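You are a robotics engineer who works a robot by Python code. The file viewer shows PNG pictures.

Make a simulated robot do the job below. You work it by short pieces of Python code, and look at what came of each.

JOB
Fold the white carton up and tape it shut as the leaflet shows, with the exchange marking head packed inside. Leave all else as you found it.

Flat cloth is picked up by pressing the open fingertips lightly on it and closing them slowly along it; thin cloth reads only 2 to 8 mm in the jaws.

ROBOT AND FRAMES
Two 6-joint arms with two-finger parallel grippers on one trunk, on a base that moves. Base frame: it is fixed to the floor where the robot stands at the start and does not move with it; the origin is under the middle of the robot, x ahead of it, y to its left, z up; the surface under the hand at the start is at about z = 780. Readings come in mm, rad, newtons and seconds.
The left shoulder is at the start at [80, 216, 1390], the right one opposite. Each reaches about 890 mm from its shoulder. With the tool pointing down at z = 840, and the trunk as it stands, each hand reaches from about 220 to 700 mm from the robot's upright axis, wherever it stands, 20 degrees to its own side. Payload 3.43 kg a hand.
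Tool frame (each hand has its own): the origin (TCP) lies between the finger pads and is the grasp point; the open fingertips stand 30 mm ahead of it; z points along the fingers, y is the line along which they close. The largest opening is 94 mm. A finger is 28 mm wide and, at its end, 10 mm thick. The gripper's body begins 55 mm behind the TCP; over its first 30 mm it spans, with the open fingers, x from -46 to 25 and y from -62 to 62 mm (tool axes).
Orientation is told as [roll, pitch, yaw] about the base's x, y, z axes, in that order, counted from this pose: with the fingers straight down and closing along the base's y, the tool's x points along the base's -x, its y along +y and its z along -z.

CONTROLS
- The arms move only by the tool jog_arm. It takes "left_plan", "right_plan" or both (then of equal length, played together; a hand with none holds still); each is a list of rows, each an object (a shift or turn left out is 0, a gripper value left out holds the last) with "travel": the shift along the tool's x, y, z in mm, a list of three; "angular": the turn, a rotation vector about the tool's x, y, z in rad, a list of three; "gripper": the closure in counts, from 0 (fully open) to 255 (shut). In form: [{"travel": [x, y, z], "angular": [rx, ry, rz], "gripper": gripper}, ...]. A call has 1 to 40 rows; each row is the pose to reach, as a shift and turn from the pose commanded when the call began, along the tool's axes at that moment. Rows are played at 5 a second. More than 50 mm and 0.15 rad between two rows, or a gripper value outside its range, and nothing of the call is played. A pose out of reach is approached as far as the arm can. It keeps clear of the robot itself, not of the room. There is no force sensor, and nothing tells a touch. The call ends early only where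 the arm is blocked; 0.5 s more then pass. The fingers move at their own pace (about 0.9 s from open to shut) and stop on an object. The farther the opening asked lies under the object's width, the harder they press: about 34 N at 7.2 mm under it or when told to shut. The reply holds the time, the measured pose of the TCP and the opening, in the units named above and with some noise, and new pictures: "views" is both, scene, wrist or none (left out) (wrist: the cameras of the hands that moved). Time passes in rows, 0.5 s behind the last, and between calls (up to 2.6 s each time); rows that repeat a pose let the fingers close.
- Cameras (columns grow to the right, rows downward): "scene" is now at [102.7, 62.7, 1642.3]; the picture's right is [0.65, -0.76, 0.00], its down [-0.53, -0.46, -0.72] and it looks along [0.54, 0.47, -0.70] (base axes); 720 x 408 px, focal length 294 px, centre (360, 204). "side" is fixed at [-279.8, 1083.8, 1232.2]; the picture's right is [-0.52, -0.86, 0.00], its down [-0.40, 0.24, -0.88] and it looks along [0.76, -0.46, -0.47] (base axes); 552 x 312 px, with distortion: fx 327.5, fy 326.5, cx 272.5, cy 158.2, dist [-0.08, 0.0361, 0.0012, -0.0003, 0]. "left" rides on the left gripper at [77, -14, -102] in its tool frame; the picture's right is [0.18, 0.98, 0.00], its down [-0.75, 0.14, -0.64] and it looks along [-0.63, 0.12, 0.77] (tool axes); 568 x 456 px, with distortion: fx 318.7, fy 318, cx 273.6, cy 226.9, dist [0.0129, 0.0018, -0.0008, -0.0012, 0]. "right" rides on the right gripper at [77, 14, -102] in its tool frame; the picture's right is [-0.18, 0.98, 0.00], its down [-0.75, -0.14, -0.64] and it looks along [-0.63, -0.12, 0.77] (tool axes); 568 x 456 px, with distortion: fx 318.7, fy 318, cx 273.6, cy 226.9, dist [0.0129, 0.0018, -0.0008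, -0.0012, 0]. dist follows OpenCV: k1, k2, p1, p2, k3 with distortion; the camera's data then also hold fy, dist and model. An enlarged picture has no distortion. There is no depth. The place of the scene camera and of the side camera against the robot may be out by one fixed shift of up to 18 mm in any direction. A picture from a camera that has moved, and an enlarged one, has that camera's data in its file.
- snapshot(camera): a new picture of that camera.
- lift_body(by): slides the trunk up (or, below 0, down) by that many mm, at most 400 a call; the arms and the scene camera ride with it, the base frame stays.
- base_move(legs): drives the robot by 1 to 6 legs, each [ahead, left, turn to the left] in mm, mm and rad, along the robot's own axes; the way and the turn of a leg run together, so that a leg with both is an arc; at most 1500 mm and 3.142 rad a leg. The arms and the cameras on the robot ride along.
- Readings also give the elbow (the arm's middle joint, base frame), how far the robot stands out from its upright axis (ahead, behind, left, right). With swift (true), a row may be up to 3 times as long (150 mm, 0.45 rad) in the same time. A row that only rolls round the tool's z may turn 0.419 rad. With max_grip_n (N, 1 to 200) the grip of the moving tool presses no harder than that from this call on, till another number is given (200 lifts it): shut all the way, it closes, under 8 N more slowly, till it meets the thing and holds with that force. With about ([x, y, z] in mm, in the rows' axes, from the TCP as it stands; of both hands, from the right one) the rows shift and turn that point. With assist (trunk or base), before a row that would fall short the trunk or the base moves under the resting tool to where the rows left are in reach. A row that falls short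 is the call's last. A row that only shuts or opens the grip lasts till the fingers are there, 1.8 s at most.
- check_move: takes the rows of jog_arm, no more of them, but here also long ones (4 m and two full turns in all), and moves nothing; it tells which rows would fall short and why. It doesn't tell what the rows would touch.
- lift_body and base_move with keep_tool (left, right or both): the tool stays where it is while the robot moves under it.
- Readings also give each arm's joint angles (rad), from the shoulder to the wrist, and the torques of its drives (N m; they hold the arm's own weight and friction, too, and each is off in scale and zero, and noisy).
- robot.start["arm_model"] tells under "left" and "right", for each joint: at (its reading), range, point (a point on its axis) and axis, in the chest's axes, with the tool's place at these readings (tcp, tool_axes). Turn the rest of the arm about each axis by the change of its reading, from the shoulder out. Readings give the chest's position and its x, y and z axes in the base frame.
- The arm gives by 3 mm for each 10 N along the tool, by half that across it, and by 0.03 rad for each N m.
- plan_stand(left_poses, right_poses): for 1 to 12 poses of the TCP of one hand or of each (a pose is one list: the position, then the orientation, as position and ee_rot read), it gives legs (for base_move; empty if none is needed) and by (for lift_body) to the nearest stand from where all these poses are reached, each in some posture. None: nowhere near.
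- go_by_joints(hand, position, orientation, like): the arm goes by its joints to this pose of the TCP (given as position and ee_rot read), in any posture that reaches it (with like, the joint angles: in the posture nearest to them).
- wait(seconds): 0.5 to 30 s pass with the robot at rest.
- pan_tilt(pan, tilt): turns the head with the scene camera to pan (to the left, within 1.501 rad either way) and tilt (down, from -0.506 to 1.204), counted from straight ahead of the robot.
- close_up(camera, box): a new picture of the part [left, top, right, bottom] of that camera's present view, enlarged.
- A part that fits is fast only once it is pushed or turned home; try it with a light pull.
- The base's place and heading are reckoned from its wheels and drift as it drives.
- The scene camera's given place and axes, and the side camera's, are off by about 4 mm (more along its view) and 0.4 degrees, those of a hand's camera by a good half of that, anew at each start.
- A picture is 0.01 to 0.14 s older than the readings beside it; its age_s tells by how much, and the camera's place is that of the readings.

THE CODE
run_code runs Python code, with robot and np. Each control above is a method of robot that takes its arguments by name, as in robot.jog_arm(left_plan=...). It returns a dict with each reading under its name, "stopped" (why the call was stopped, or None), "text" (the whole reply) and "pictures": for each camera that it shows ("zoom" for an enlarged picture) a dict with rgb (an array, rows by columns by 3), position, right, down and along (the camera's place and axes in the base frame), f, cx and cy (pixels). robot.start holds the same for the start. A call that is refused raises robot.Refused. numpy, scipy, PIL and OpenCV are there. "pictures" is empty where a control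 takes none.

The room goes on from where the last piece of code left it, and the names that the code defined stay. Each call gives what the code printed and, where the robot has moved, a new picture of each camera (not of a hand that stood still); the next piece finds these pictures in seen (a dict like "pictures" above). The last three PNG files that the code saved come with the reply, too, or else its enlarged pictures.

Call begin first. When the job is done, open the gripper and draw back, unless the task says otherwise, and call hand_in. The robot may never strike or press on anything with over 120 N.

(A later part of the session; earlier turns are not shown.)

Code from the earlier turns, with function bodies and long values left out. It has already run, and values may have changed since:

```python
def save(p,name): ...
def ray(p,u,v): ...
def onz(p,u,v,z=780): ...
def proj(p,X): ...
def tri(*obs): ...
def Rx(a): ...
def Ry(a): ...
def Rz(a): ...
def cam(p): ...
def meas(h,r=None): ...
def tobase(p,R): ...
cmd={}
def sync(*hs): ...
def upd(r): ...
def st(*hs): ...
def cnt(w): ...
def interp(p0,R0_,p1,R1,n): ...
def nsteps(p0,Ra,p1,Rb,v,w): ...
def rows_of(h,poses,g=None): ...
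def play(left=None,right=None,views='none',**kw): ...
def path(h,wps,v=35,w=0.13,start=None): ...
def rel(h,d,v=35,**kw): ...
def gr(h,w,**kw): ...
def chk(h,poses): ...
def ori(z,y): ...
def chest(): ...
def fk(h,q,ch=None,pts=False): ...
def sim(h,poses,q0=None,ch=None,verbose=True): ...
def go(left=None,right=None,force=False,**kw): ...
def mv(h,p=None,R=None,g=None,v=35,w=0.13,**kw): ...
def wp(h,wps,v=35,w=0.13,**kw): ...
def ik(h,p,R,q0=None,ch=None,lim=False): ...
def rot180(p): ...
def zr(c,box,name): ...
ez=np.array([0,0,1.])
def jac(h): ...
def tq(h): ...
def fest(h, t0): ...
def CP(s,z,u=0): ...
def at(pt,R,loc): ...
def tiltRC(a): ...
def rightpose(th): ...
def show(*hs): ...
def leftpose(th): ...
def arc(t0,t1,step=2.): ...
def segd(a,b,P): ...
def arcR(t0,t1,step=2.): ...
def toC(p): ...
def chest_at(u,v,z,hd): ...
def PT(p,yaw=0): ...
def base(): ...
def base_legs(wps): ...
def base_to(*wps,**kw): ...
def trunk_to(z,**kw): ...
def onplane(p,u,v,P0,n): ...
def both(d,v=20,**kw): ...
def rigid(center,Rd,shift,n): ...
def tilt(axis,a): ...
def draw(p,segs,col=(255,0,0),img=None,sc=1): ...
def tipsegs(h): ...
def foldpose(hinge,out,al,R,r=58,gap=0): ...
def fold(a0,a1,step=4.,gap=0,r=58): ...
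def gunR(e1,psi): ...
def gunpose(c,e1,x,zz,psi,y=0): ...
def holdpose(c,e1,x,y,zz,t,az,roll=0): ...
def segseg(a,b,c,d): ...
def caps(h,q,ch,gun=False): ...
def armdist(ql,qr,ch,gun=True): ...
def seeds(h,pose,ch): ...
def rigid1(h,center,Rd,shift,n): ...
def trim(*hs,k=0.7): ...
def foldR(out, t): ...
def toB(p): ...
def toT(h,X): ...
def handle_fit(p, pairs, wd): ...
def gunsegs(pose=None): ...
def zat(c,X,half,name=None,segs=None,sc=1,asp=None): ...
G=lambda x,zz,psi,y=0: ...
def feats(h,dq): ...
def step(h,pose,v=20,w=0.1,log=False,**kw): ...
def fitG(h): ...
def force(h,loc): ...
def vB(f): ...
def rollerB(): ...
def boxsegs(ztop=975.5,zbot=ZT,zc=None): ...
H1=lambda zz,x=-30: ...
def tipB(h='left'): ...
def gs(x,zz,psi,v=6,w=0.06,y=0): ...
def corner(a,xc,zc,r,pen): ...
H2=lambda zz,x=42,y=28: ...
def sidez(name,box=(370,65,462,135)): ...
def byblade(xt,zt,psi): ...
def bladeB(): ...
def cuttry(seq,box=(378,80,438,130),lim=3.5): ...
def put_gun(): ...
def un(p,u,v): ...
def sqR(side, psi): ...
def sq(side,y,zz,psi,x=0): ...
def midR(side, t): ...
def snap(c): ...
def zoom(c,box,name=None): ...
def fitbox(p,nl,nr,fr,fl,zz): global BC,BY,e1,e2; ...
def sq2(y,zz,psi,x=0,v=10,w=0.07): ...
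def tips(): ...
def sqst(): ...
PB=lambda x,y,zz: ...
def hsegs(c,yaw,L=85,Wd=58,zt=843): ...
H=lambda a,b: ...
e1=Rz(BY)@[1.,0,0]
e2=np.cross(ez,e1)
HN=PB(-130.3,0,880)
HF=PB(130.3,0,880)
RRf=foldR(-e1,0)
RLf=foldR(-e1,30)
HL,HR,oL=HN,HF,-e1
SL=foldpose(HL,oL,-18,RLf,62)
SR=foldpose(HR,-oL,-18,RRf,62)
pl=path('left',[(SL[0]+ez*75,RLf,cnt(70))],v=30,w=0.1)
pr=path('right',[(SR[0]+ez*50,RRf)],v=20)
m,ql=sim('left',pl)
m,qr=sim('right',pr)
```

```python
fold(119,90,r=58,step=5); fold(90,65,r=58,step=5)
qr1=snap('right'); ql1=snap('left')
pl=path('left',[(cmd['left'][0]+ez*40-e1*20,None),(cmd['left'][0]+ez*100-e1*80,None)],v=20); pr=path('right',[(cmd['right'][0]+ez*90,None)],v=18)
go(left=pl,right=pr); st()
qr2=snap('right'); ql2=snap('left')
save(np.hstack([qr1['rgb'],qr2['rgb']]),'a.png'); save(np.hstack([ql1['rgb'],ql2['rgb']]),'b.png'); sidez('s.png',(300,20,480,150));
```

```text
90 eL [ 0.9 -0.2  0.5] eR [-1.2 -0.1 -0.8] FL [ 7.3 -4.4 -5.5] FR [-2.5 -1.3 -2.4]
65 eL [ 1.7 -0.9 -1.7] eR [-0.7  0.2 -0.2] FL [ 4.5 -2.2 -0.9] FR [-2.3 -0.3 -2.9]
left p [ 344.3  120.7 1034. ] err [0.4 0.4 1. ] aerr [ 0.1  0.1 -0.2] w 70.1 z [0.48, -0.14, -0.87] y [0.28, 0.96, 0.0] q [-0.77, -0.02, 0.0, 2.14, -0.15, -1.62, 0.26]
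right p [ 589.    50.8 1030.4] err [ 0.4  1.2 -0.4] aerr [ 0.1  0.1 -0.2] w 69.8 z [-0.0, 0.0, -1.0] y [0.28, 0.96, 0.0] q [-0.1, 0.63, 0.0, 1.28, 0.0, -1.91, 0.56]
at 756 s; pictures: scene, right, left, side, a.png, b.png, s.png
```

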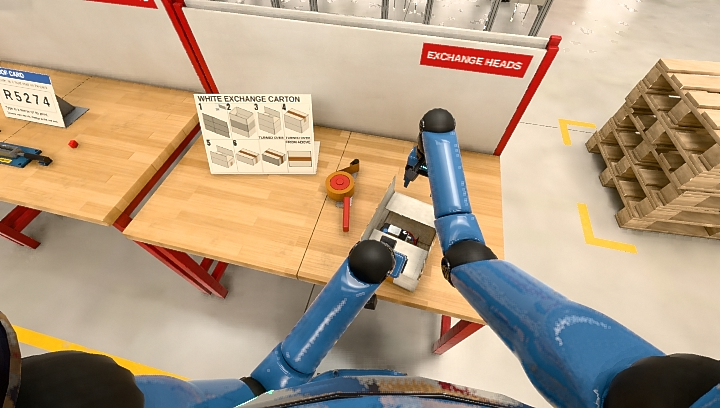

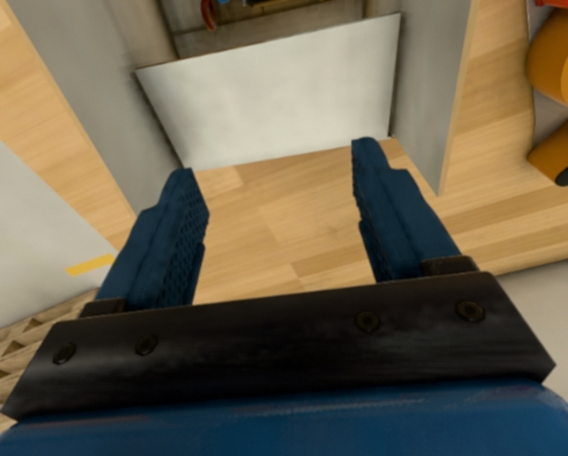

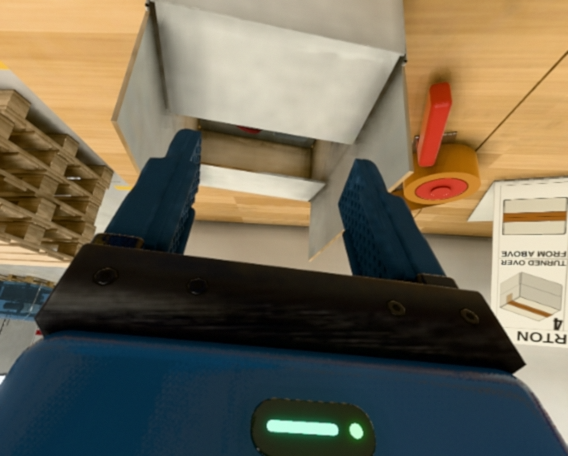

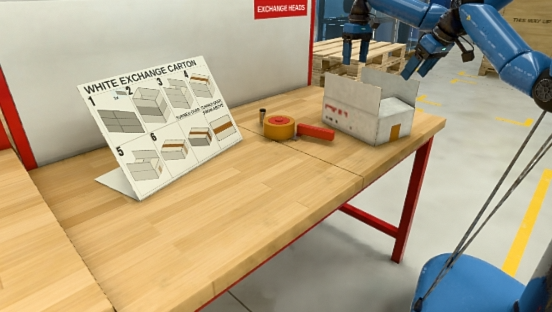

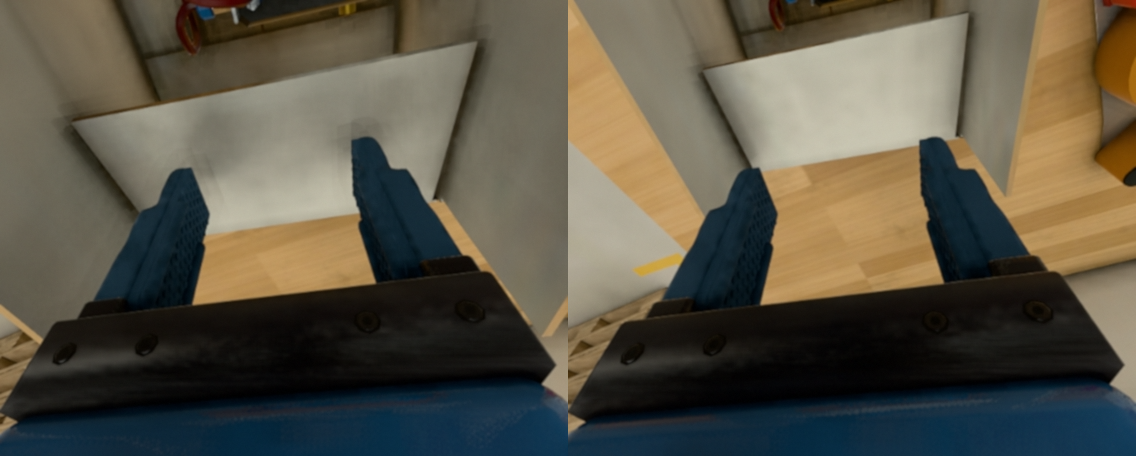

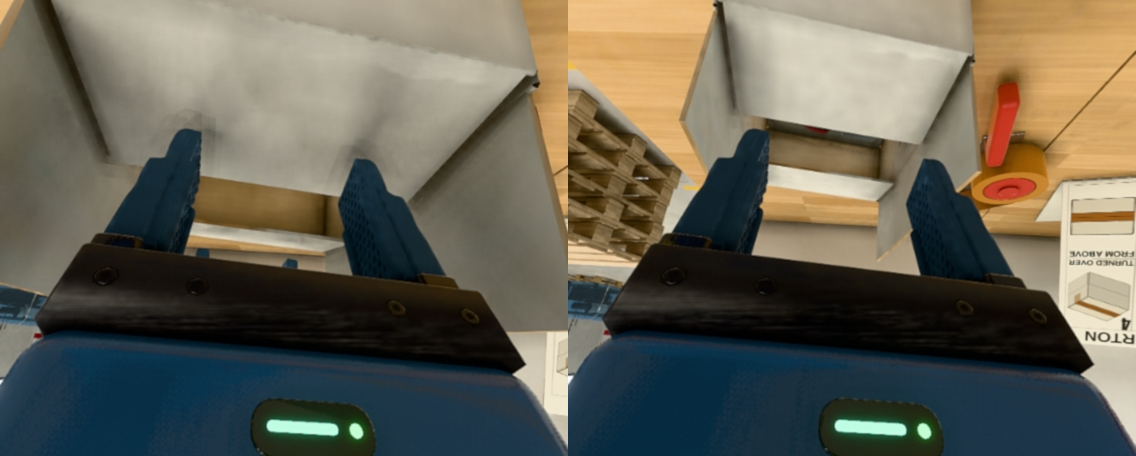

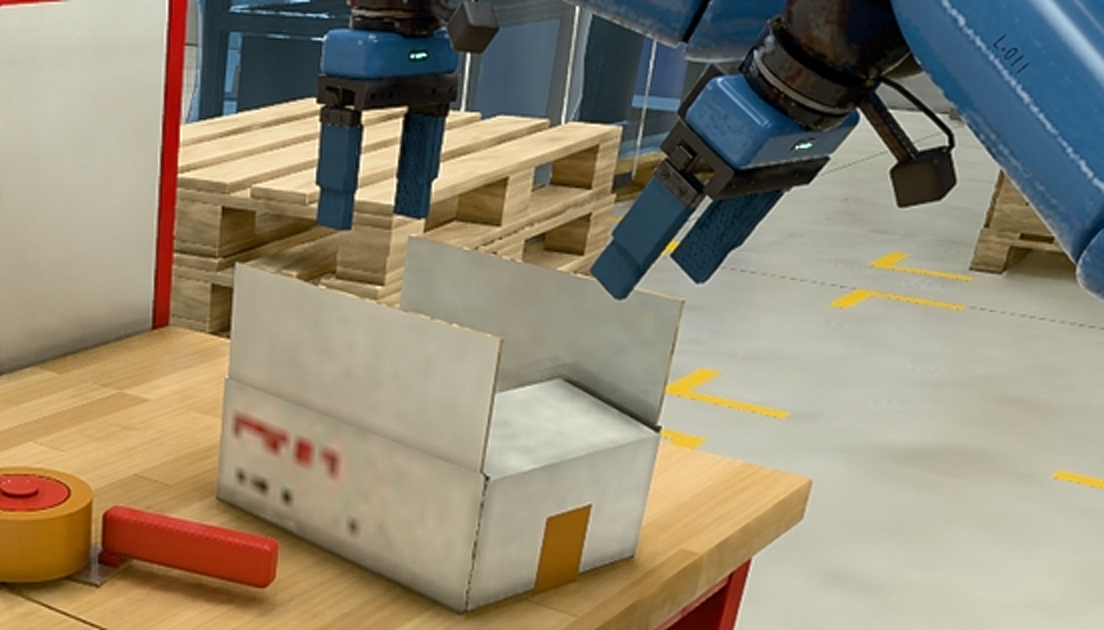

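```python
for n,a,b in (('far flap tip R',(72,121),(135,70)),('far flap tip L',(476,42),(400,14)),('far hinge L',(434,200),(389,136))):
    X,e=tri((qr1,*a),(qr2,*b)); print(n,toB(X),e)
for n,a,b in (('near tip R',(108,162),(168,112)),('near tip L',(409,201),(353,145)),('near hinge L',(532,76),(403,57))):
    X,e=tri((ql1,*a),(ql2,*b)); print(n,toB(X),e)
save(draw(ql2,boxsegs(882),(0,255,0),sc=2),'a.png'); save(draw(qr2,boxsegs(882),(0,255,0),sc=2),'b.png')
```

```text
far flap tip R [ 45.2 -89.1 895.3] [0.5, 0.5]
far flap tip L [ 43.9  84.8 906.4] [0.3, 0.3]
far hinge L [129.3  86.6 889.8] [0.4, 0.4]
near tip R [-47.5 -85.9 899.4] [0.0, 0.0]
near tip L [-41.   88.6 892.6] [2.1, 2.1]
near hinge L [-129.1   89.1  878.5] [0.2, 0.2]
at 756 s; pictures: a.png, b.png
```

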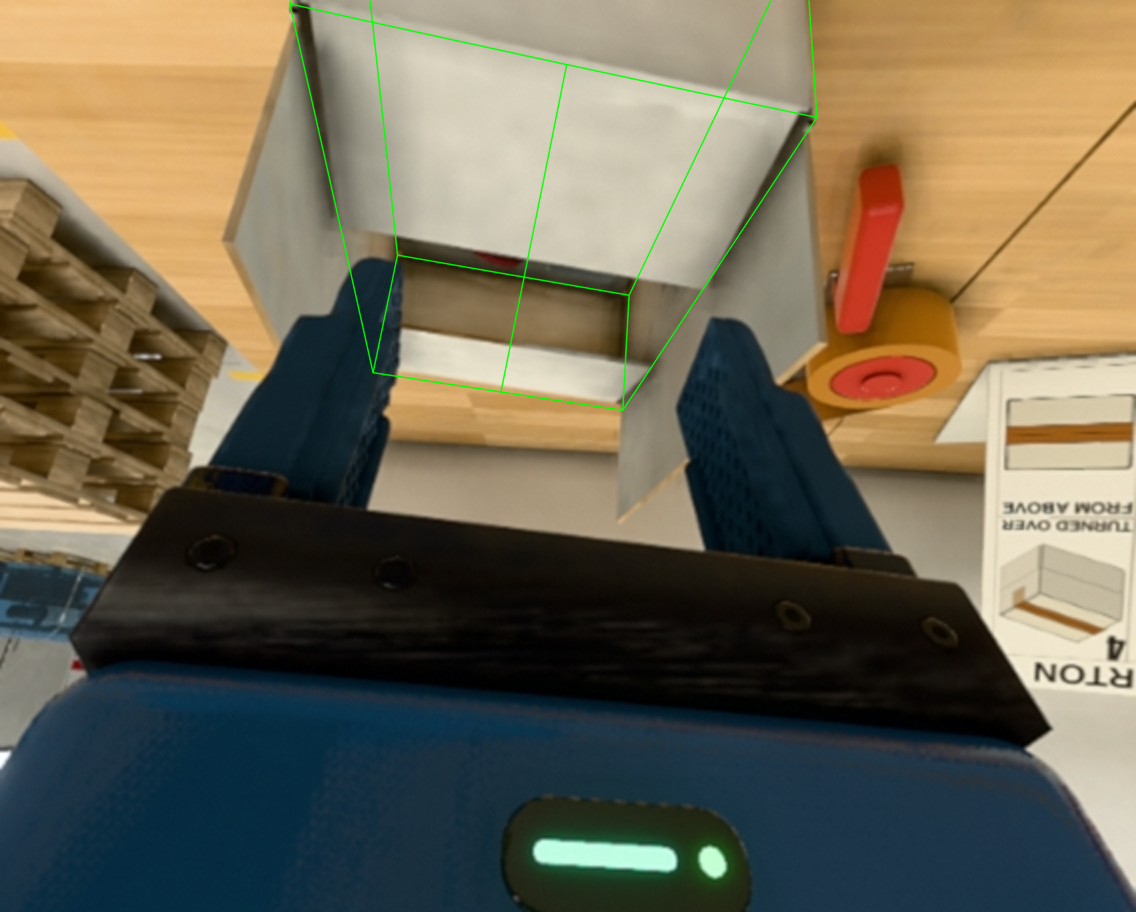

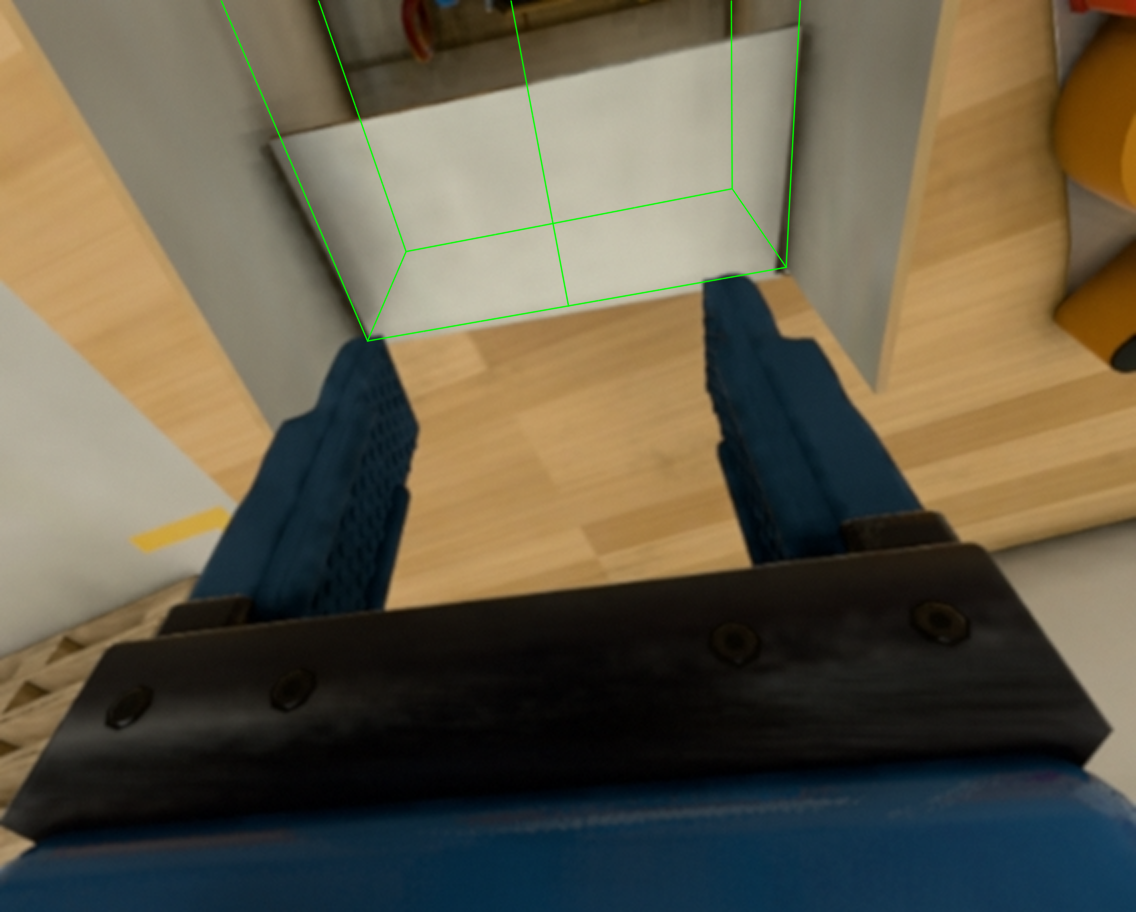

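```python
SL=foldpose(HL,oL,65,RLf,58); SR=foldpose(HR,-oL,65,RRf,58)
pl=path('left',[(SL[0]+ez*40-e1*20,None),SL],v=20); pr=path('right',[SR],v=18)
go(left=pl,right=pr); tl=tq('left'); tr=tq('right')
fold(65,115,r=58,step=5); fold(115,127,r=58,step=3)
fold(127,90,r=58,step=5); fold(90,65,r=58,step=5)
qr1=snap('right'); ql1=snap('left')
pl=path('left',[(cmd['left'][0]+ez*40-e1*20,None),(cmd['left'][0]+ez*100-e1*80,None)],v=20); pr=path('right',[(cmd['right'][0]+ez*90,None)],v=18)
go(left=pl,right=pr)
qr2=snap('right'); ql2=snap('left')
def flapsegs(aN,aF,zh=879.5):
    S=[]
    for sg,a in((-1,aN),(1,aF)):
        a=np.radians(a); x=sg*(130.3-89.5*np.sin(a)); z=zh+89.5*np.cos(a)+1.5
        S+=[(PB(x,-87,z),PB(x,87,z))]+[(PB(x,y,z),PB(sg*130.3,y,zh+1.5)) for y in(-87,87)]
    return S
save(np.hstack([draw(q,flapsegs(88,88),(0,255,0)) for q in(qr1,qr2)]),'a.png'); save(np.hstack([draw(q,flapsegs(88,88),(0,255,0)) for q in(ql1,ql2)]),'b.png'); sidez('s.png',(300,20,480,150));
```

```text
115 eL [-1.1 -1.   3. ] eR [-1.5  0.1  0.8] FL [ 4.8 -2.1 -9. ] FR [ 0.7 -0.1 -3.2]
127 eL [-0.2 -2.2  1.8] eR [-0.6 -0.7  3.2] FL [ 3.2 -2.7 -9.3] FR [ 2.2  0.9 -5.6]
90 eL [ 0.3 -0.8  0.7] eR [-1.   0.4  1. ] FL [0.6 0.2 0. ] FR [ 0.1 -0.5 -0.6]
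65 eL [ 1.3 -0.2  1.6] eR [-0.  -0.7 -0.3] FL [ 2.4 -1.9 -2.1] FR [ 0.3  0.5 -1.2]
at 768 s; pictures: scene, side, a.png, b.png, s.png
```

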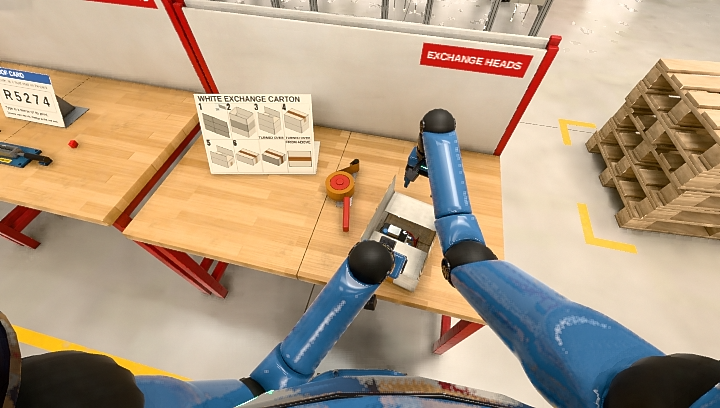

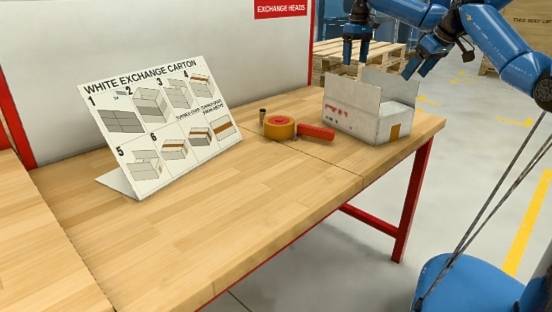

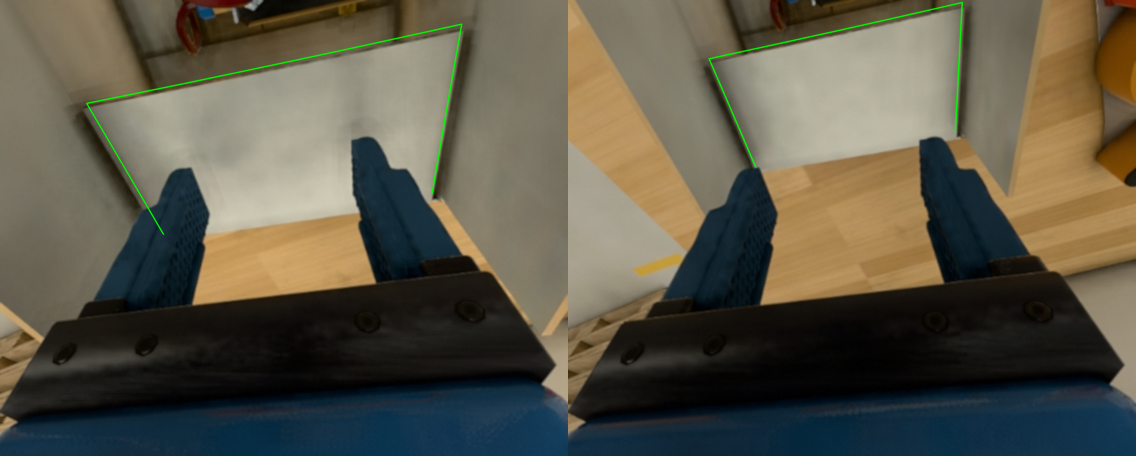

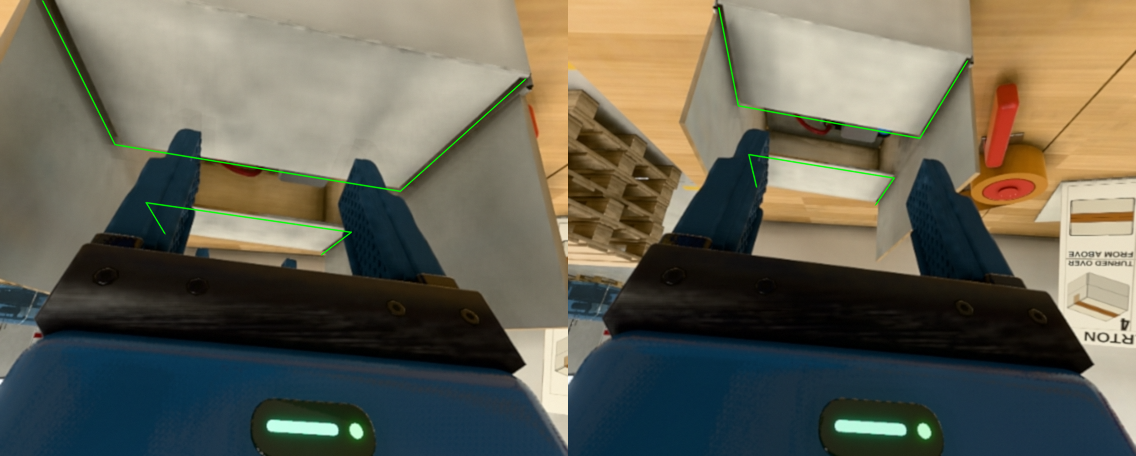

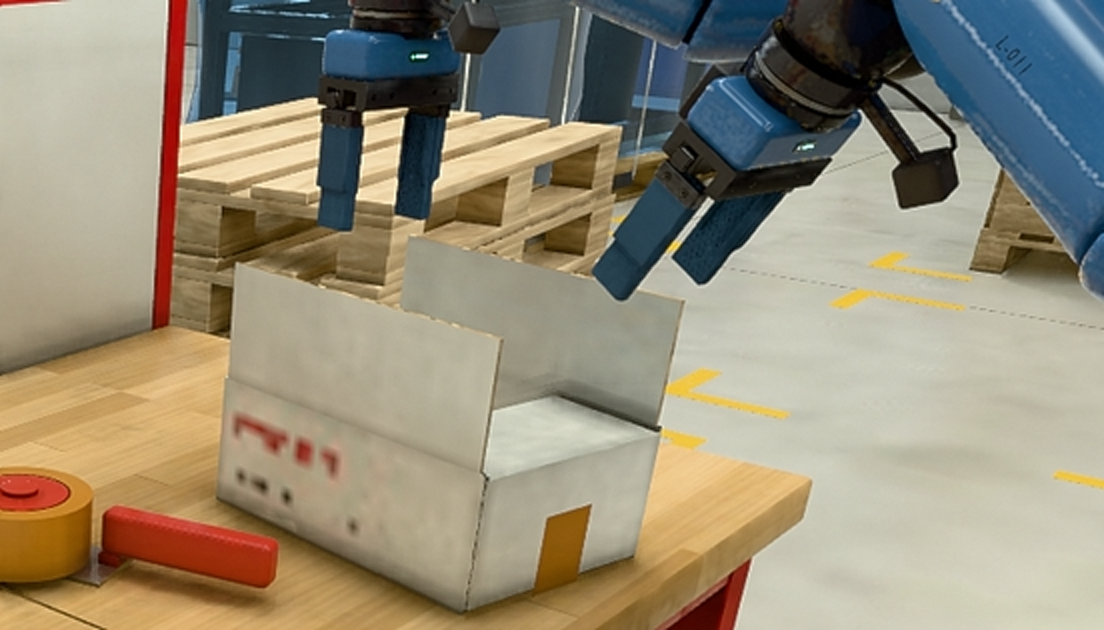

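```python
HLl=PB(0,89.3,882); HRl=PB(0,-89.3,882)
RL2=foldR(e2,38); RR2=foldR(-e2,38)
als=(-15,0,30,60,90,99)
PL=[foldpose(HLl,e2,a,RL2,66) for a in als]; PR=[foldpose(HRl,-e2,a,RR2,66) for a in als]
PL=[(PL[0][0]+ez*70+e2*20,RL2)]+PL; PR=[(PR[0][0]+ez*70-e2*20,RR2)]+PR
res=[]
for hd in (-16,-8,0,10):
  for u in (-63,-20,20):
    for v in (40,100,160,220):
     for zc in (1380,1440):
      ch=chest_at(u,v,zc,hd)
      ml,ql=sim('left',PL,ch=ch,verbose=False)
      if ml<0.05: continue
      mr,qr=sim('right',PR,ch=ch,verbose=False)
      if mr<0.05: continue
      d=min(armdist(a,b,ch,False) for a,b in zip(ql,qr))
      res.append((float(round(min(ml,mr),2)),float(round(ml,2)),float(round(mr,2)),round(d),hd,u,v,zc))
res.sort(reverse=True)
for r_ in res[:14]: print(r_)
print([r_ for r_ in res if r_[4:]==(10,-63,100,1440)])
sim('left',PL); sim('right',PR)
```

```text
(0.1, 0.1, 0.14, 17, 0, -63, 100, 1440)
(0.1, 0.1, 0.13, 17, -16, -63, 220, 1440)
(0.09, 0.09, 0.13, 17, -8, -63, 160, 1440)
(0.08, 0.17, 0.08, 17, -8, -63, 220, 1440)
(0.08, 0.16, 0.08, 17, 0, -63, 160, 1440)
(0.05, 0.05, 0.06, 17, -16, -20, 220, 1440)
[]
left sim: n 7 margin -0.08 at (5, 3) err 0.036 jump 0.57 elbow zmin 1209 q_end [-0.34, 0.98, 0.0, 0.05, 0.7, -1.22, -2.0]
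right sim: n 7 margin 0.08 at (0, 5) err 0.000 jump 0.20 elbow zmin 1084 q_end [0.15, 0.15, 0.0, 1.48, 0.64, -1.43, -1.3]
at 768 s; pictures: none, as the robot has not moved
```

```python
res=[]
for t in (30,38):
 RL2=foldR(e2,t); RR2=foldR(-e2,t)
 PL=[foldpose(HLl,e2,a,RL2,66) for a in als]; PR=[foldpose(HRl,-e2,a,RR2,66) for a in als]
 PL=[(PL[0][0]+ez*60+e2*20,RL2)]+PL; PR=[(PR[0][0]+ez*60-e2*20,RR2)]+PR
 for hd,v in ((0,100),(0,120),(0,80)):
  for u in (-130,-100,-63,-20,20):
     for zc in (1400,1440,1480):
      ch=chest_at(u,v,zc,hd)
      ml,ql=sim('left',PL,ch=ch,verbose=False)
      if ml<0.05: continue
      mr,qr=sim('right',PR,ch=ch,verbose=False)
      if mr<0.05: continue
      d=min(armdist(a,b,ch,False) for a,b in zip(ql,qr))
      res.append((float(round(min(ml,mr),2)),float(round(ml,2)),float(round(mr,2)),round(d),t,hd,u,v,zc))
res.sort(reverse=True)
for r_ in res[:24]: print(r_)
```

```text
(0.23, 0.23, 0.26, 17, 38, 0, -63, 100, 1480)
(0.21, 0.21, 0.28, 17, 38, 0, -63, 80, 1480)
(0.21, 0.21, 0.21, 15, 30, 0, -63, 100, 1480)
(0.19, 0.23, 0.19, 15, 30, 0, -63, 120, 1480)
(0.19, 0.19, 0.23, 15, 30, 0, -63, 80, 1480)
(0.17, 0.19, 0.17, 15, 30, 0, -100, 80, 1440)
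(0.15, 0.21, 0.15, 15, 30, 0, -100, 100, 1440)
(0.15, 0.15, 0.19, 17, 38, 0, -20, 120, 1480)
(0.14, 0.17, 0.14, 15, 30, 0, -100, 120, 1440)
(0.14, 0.14, 0.15, 15, 30, 0, -20, 120, 1480)
(0.14, 0.14, 0.14, 17, 38, 0, -63, 120, 1440)
(0.13, 0.13, 0.22, 17, 38, 0, -20, 100, 1480)
(0.12, 0.2, 0.12, 15, 30, 0, -130, 80, 1400)
(0.12, 0.13, 0.12, 17, 38, 0, -100, 100, 1400)
(0.12, 0.12, 0.17, 15, 30, 0, -20, 100, 1480)
(0.12, 0.12, 0.16, 17, 38, 0, -63, 100, 1440)
(0.11, 0.11, 0.25, 17, 38, 0, -20, 80, 1480)
(0.11, 0.11, 0.14, 17, 38, 0, -100, 80, 1400)
(0.1, 0.15, 0.1, 17, 38, 0, -100, 120, 1400)
(0.1, 0.1, 0.2, 15, 30, 0, -20, 80, 1480)
(0.1, 0.1, 0.19, 17, 38, 0, -63, 80, 1440)
(0.1, 0.1, 0.11, 15, 30, 0, -63, 100, 1440)
(0.09, 0.12, 0.09, 15, 30, 0, -63, 120, 1440)
(0.09, 0.09, 0.16, 17, 38, 0, 20, 120, 1480)
at 768 s; pictures: none, as the robot has not moved
```

```python
trunk_to(1480); base_to((-63,100,0)); st()
RLf=foldR(e2,38); RRf=foldR(-e2,38); HL,HR,oL=HLl,HRl,e2
SL=foldpose(HL,oL,-15,RLf,66); SR=foldpose(HR,-oL,-15,RRf,66)
pl=path('left',[(SL[0]+ez*85+e2*20,RLf)],v=25,w=0.1); pr=path('right',[(SR[0]+ez*85-e2*20,RRf)],v=25,w=0.1)
ml,ql=sim('left',pl); mr,qr=sim('right',pr); n=max(len(ql),len(qr))
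print([round(armdist(ql[min(i,len(ql)-1)],qr[min(i,len(qr)-1)],chest(),False)) for i in range(n)])
print([toB(p+R@[0,0,30]).round().tolist() for p,R in pl[::2]]); print([toB(p+R@[0,0,30]).round().tolist() for p,R in pr[::2]])
```

```text
base (array([-56.5, 100.8,   0. ]), np.float64(0.05729577951308237))
left p [ 341.6   51.4 1072.2] err [0. 0. 0.] aerr [0. 0. 0.] w 70.1 z [0.45, -0.22, -0.87] y [0.44, 0.9, 0.0] q [-0.77, -0.02, 0.0, 2.14, -0.15, -1.62, 0.26]
right p [ 568.7  -59.5 1071.8] err [0. 0. 0.] aerr [0. 0. 0.] w 69.6 z [-0.0, -0.0, -1.0] y [0.44, 0.9, -0.0] q [-0.09, 0.62, 0.0, 1.28, 0.0, -1.91, 0.55]
left sim: n 14 margin 0.15 at (13, 5) err 0.000 jump 0.17 elbow zmin 1116 q_end [0.04, 0.66, 0.0, 1.02, 0.65, -1.85, -1.76]
right sim: n 19 margin 0.11 at (0, 5) err 0.000 jump 0.10 elbow zmin 1133 q_end [0.21, 0.22, 0.0, 1.72, 0.69, -1.82, -1.29]
[58, 80, 99, 120, 137, 137, 141, 150, 162, 178, 196, 212, 227, 242, 244, 245, 247, 249, 251]
[[-131.0, -55.0, 1045.0], [-110.0, -26.0, 1042.0], [-89.0, 3.0, 1039.0], [-68.0, 32.0, 1037.0], [-48.0, 62.0, 1034.0], [-29.0, 92.0, 1031.0], [-10.0, 123.0, 1029.0]]
[[88.0, -112.0, 1041.0], [80.0, -115.0, 1039.0], [71.0, -118.0, 1037.0], [62.0, -121.0, 1035.0], [53.0, -124.0, 1034.0], [43.0, -126.0, 1032.0], [33.0, -129.0, 1031.0], [22.0, -132.0, 1030.0], [11.0, -136.0, 1029.0], [-0.0, -139.0, 1027.0]]
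at 770 s; pictures: scene, right, left, side
```

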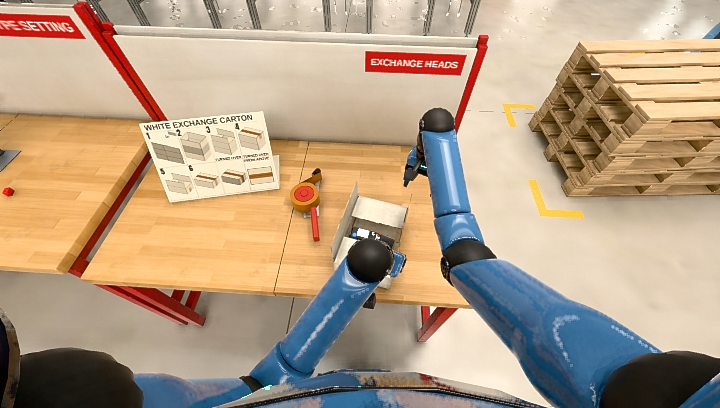

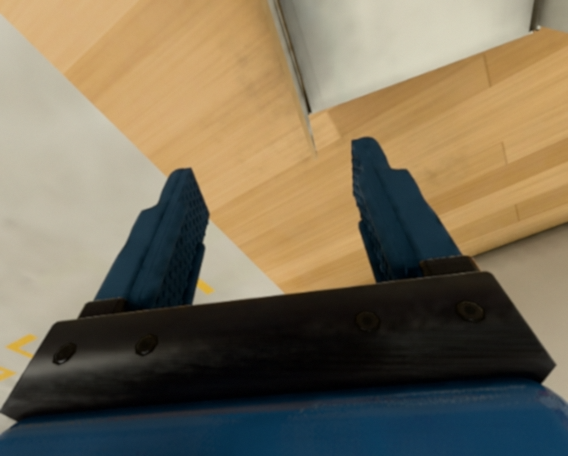

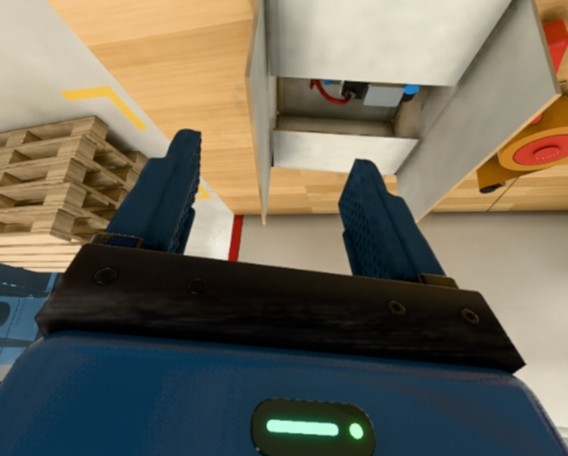

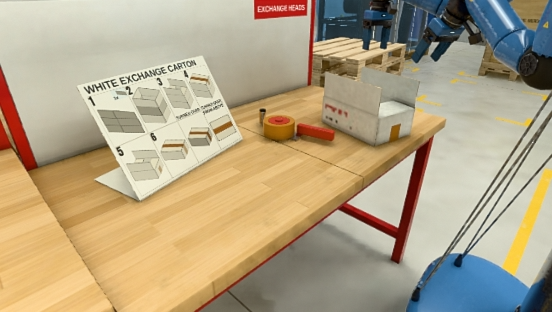

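```python
go(left=pl,right=pr); st()
ql=snap('left'); qr=snap('right')
save(np.hstack([draw(q,boxsegs(882)+boxsegs(972)[:4],(0,255,0)) for q in(ql,qr)]),'a.png')
zat('scene',PB(0,0,900),80,'b.png',segs=boxsegs(882)+boxsegs(972)[:4],sc=1.5);
```

```text
left p [ 554.8  222.2 1052.9] err [ 0.1 -1.2  1.9] aerr [0.2 0.1 0.1] w 70.1 z [-0.17, -0.59, -0.79] y [0.96, -0.28, -0.0] q [0.04, 0.66, 0.0, 1.02, 0.65, -1.86, -1.76]
right p [ 469.5  -81.3 1051. ] err [ 2.2 -1.9  0. ] aerr [0.3 0.1 0.2] w 69.6 z [0.17, 0.6, -0.79] y [-0.96, 0.27, 0.0] q [0.22, 0.22, 0.0, 1.72, 0.69, -1.82, -1.29]
at 774 s; pictures: scene, right, left, side, a.png, b.png
```

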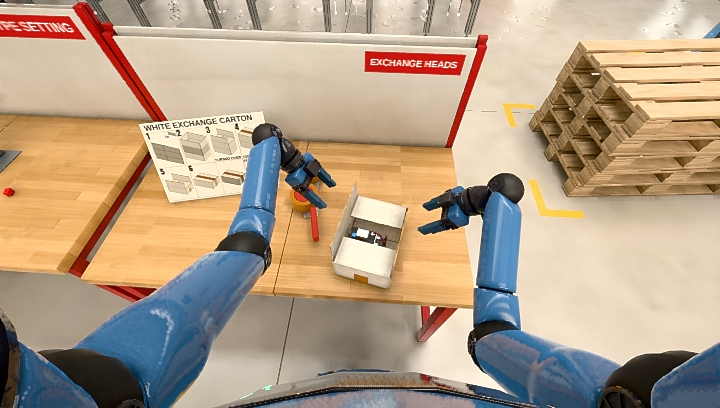

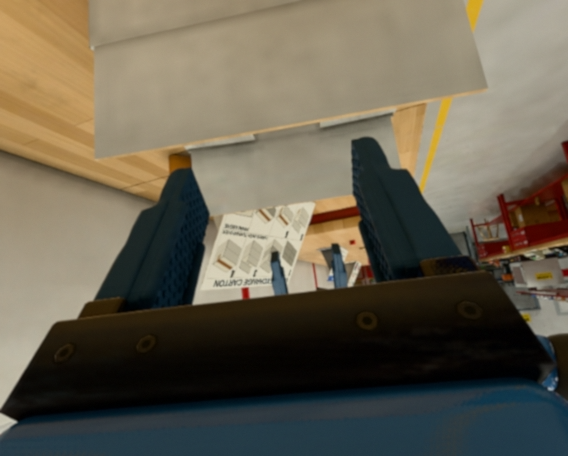

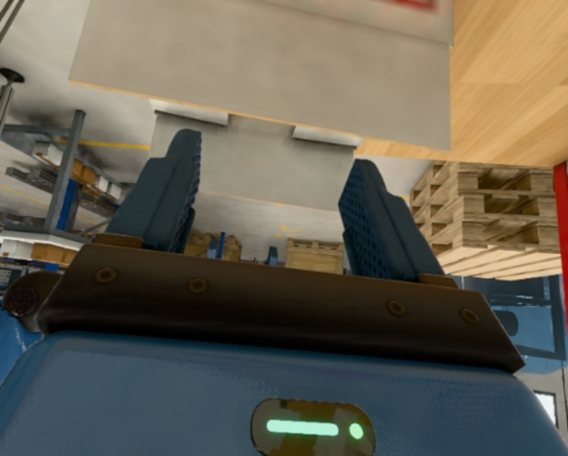

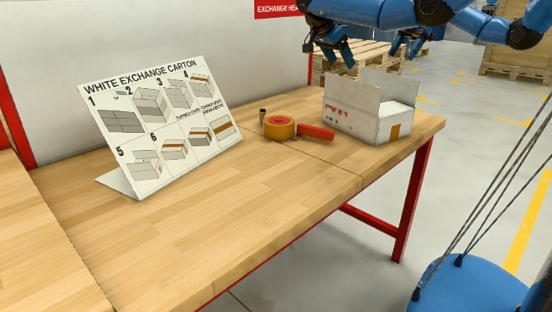

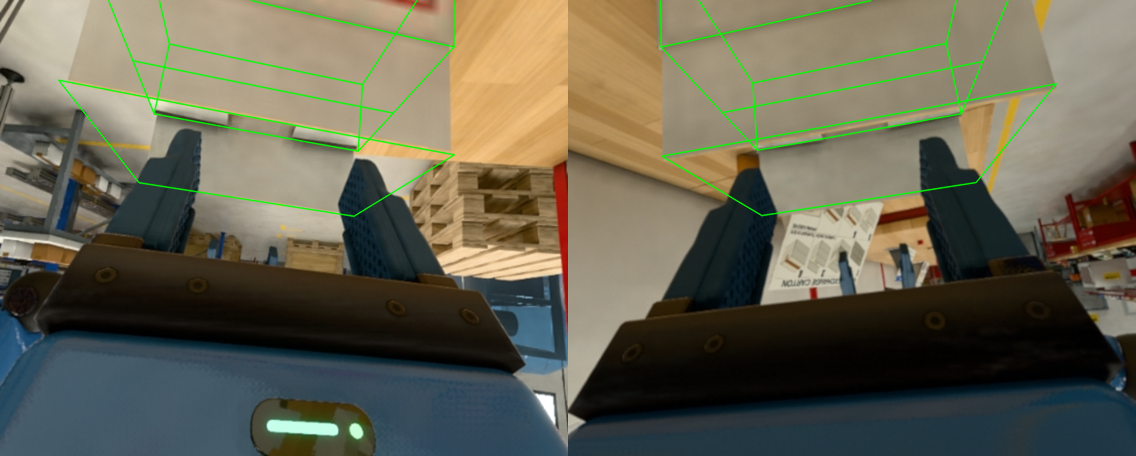

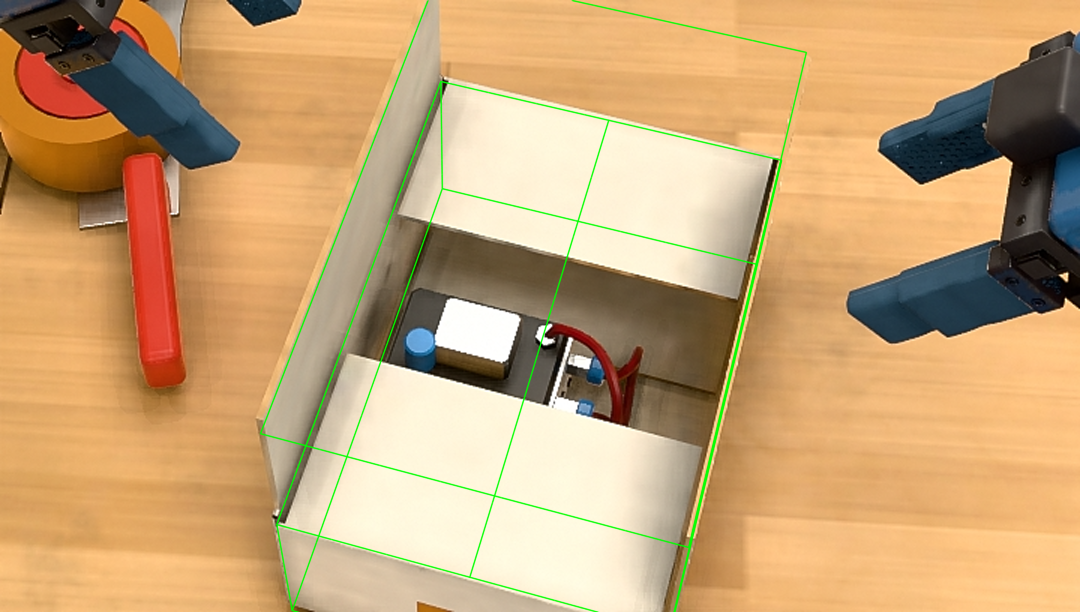

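```python
go(left=path('left',[(SL[0]+ez*30+e2*8,None),SL],v=18),right=path('right',[(SR[0]+ez*30-e2*8,None),SR],v=18))
tl=tq('left'); tr=tq('right')
fold(-15,-7,r=66,gap=1.5); tl=tq('left'); tr=tq('right')
fold(-7,20,r=66,gap=1.5); fold(20,40,r=66,gap=1.5); fold(40,60,r=66,gap=1.5)
sidez('s.png',(300,20,480,150)); zat('scene',PB(0,0,900),80,'b.png',segs=boxsegs(883),sc=1.5);
```

```text
-7 eL [-1.5  0.7  0.8] eR [ 1.2 -2.2 -1.7] FL [0.2 1.  0.3] FR [ 2.1  1.4 -0.5]
20 eL [ 0.5  3.2 -0.8] eR [-0.9 -2.8 -0.3] FL [-2.2 -5.4  0.9] FR [3.2 6.  0.1]
40 eL [0.1 2.2 2.2] eR [ 1.2 -3.3 -1.3] FL [-2.4 -4.8 -1.1] FR [ 2.   6.6 -1.4]
60 eL [-0.2  1.3  4.3] eR [-0.6 -3.2  1.4] FL [-1.4 -7.  -3.5] FR [ 6.   8.7 -4.8]
at 781 s; pictures: scene, right, left, side, s.png, b.png
```

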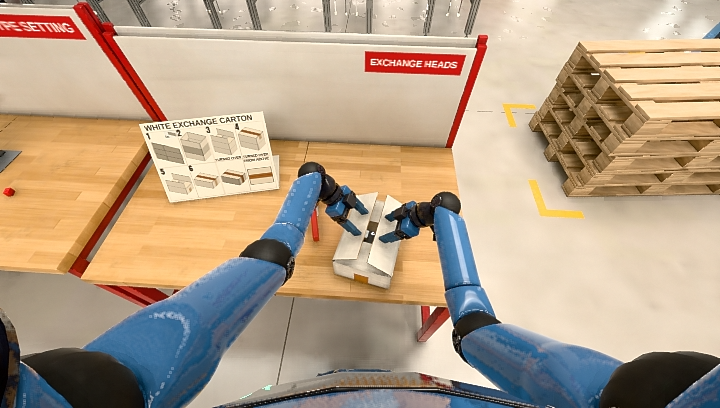

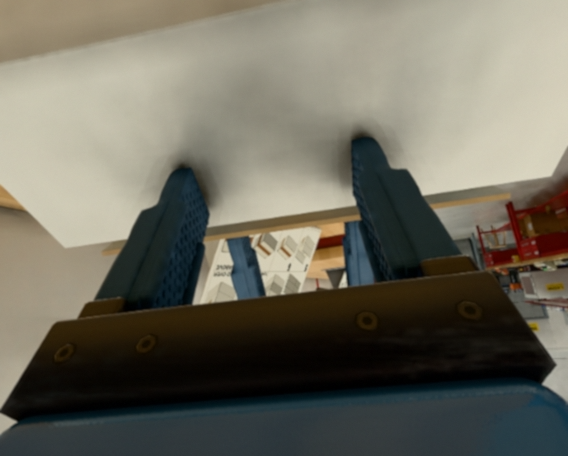

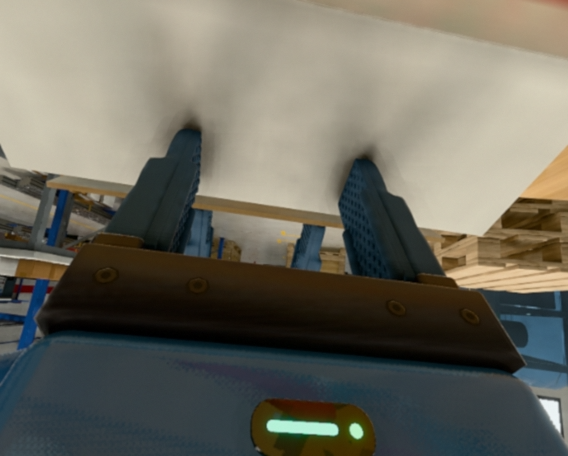

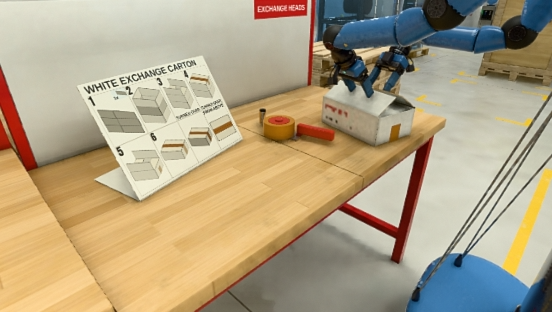

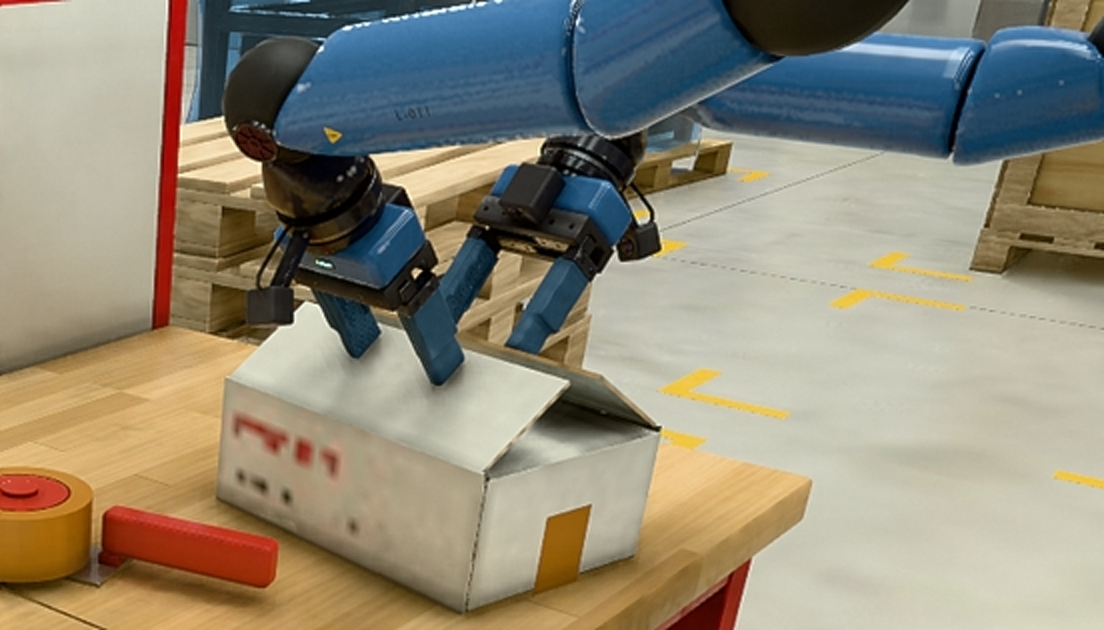

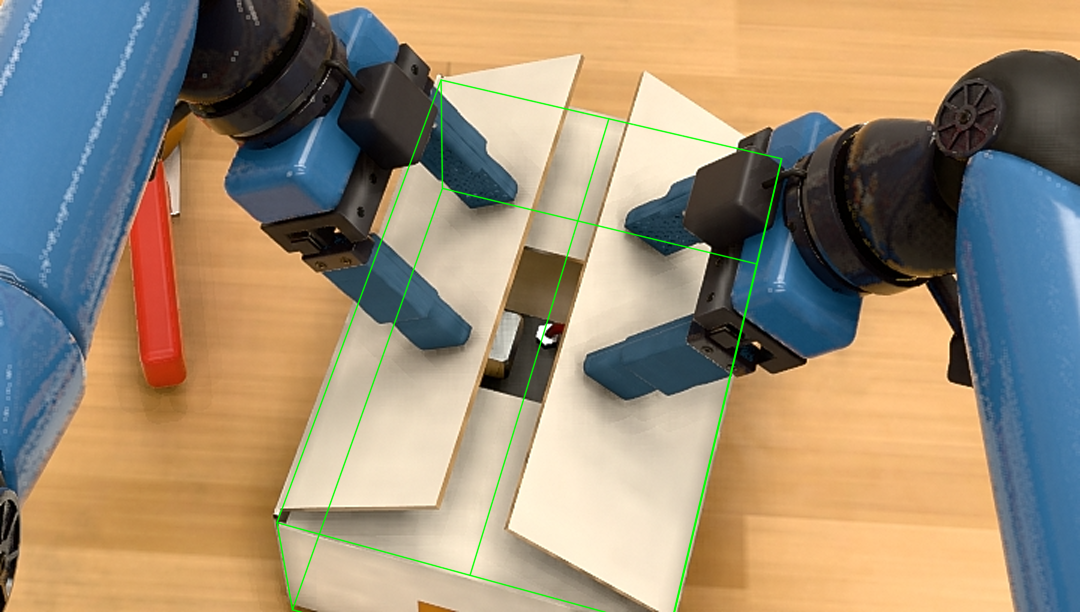

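```python
fold(60,76,r=66,gap=1.5); fold(76,86,r=66,gap=1.5,step=3); fold(86,91,r=66,gap=1.5,step=2.5)
for a in (94,97):
    if min(fest('left',tl)[2],fest('right',tr)[2])<-22: break
    fold(a-3,a,r=66,gap=1.5,step=1.5)
print(tipB('left'),tipB('right'))
sidez('s.png',(300,20,480,150)); zq=zat('scene',PB(0,0,883),80,'b.png',segs=boxsegs(884),sc=1.5);
```

```text
76 eL [0.  1.2 3.6] eR [ 0.  -3.8  1.6] FL [-1.9 -4.5 -4.6] FR [ 5.2  7.1 -7.1]
86 eL [-0.6  0.9  6.1] eR [ 1.2 -3.1  1.6] FL [-0.8 -4.  -5.3] FR [ 4.5  4.6 -6.2]
91 eL [0.2 0.3 4.6] eR [ 0.7 -1.8  1.8] FL [-1.  -3.2 -4.4] FR [ 5.2  3.6 -7.6]
94 eL [ 0.1 -0.6  4.7] eR [ 0.5 -2.8  4.4] FL [-1.7 -3.1 -4.8] FR [  6.2   3.9 -11.7]
97 eL [-0.4  0.5  6.5] eR [ 0.4 -3.2  7.3] FL [-0.5 -3.2 -8.9] FR [  5.1   4.4 -16.6]
[ -0.6  32.6 884.7] [  1.4 -35.  885.5]
at 786 s; pictures: scene, right, left, side, s.png, b.png
```

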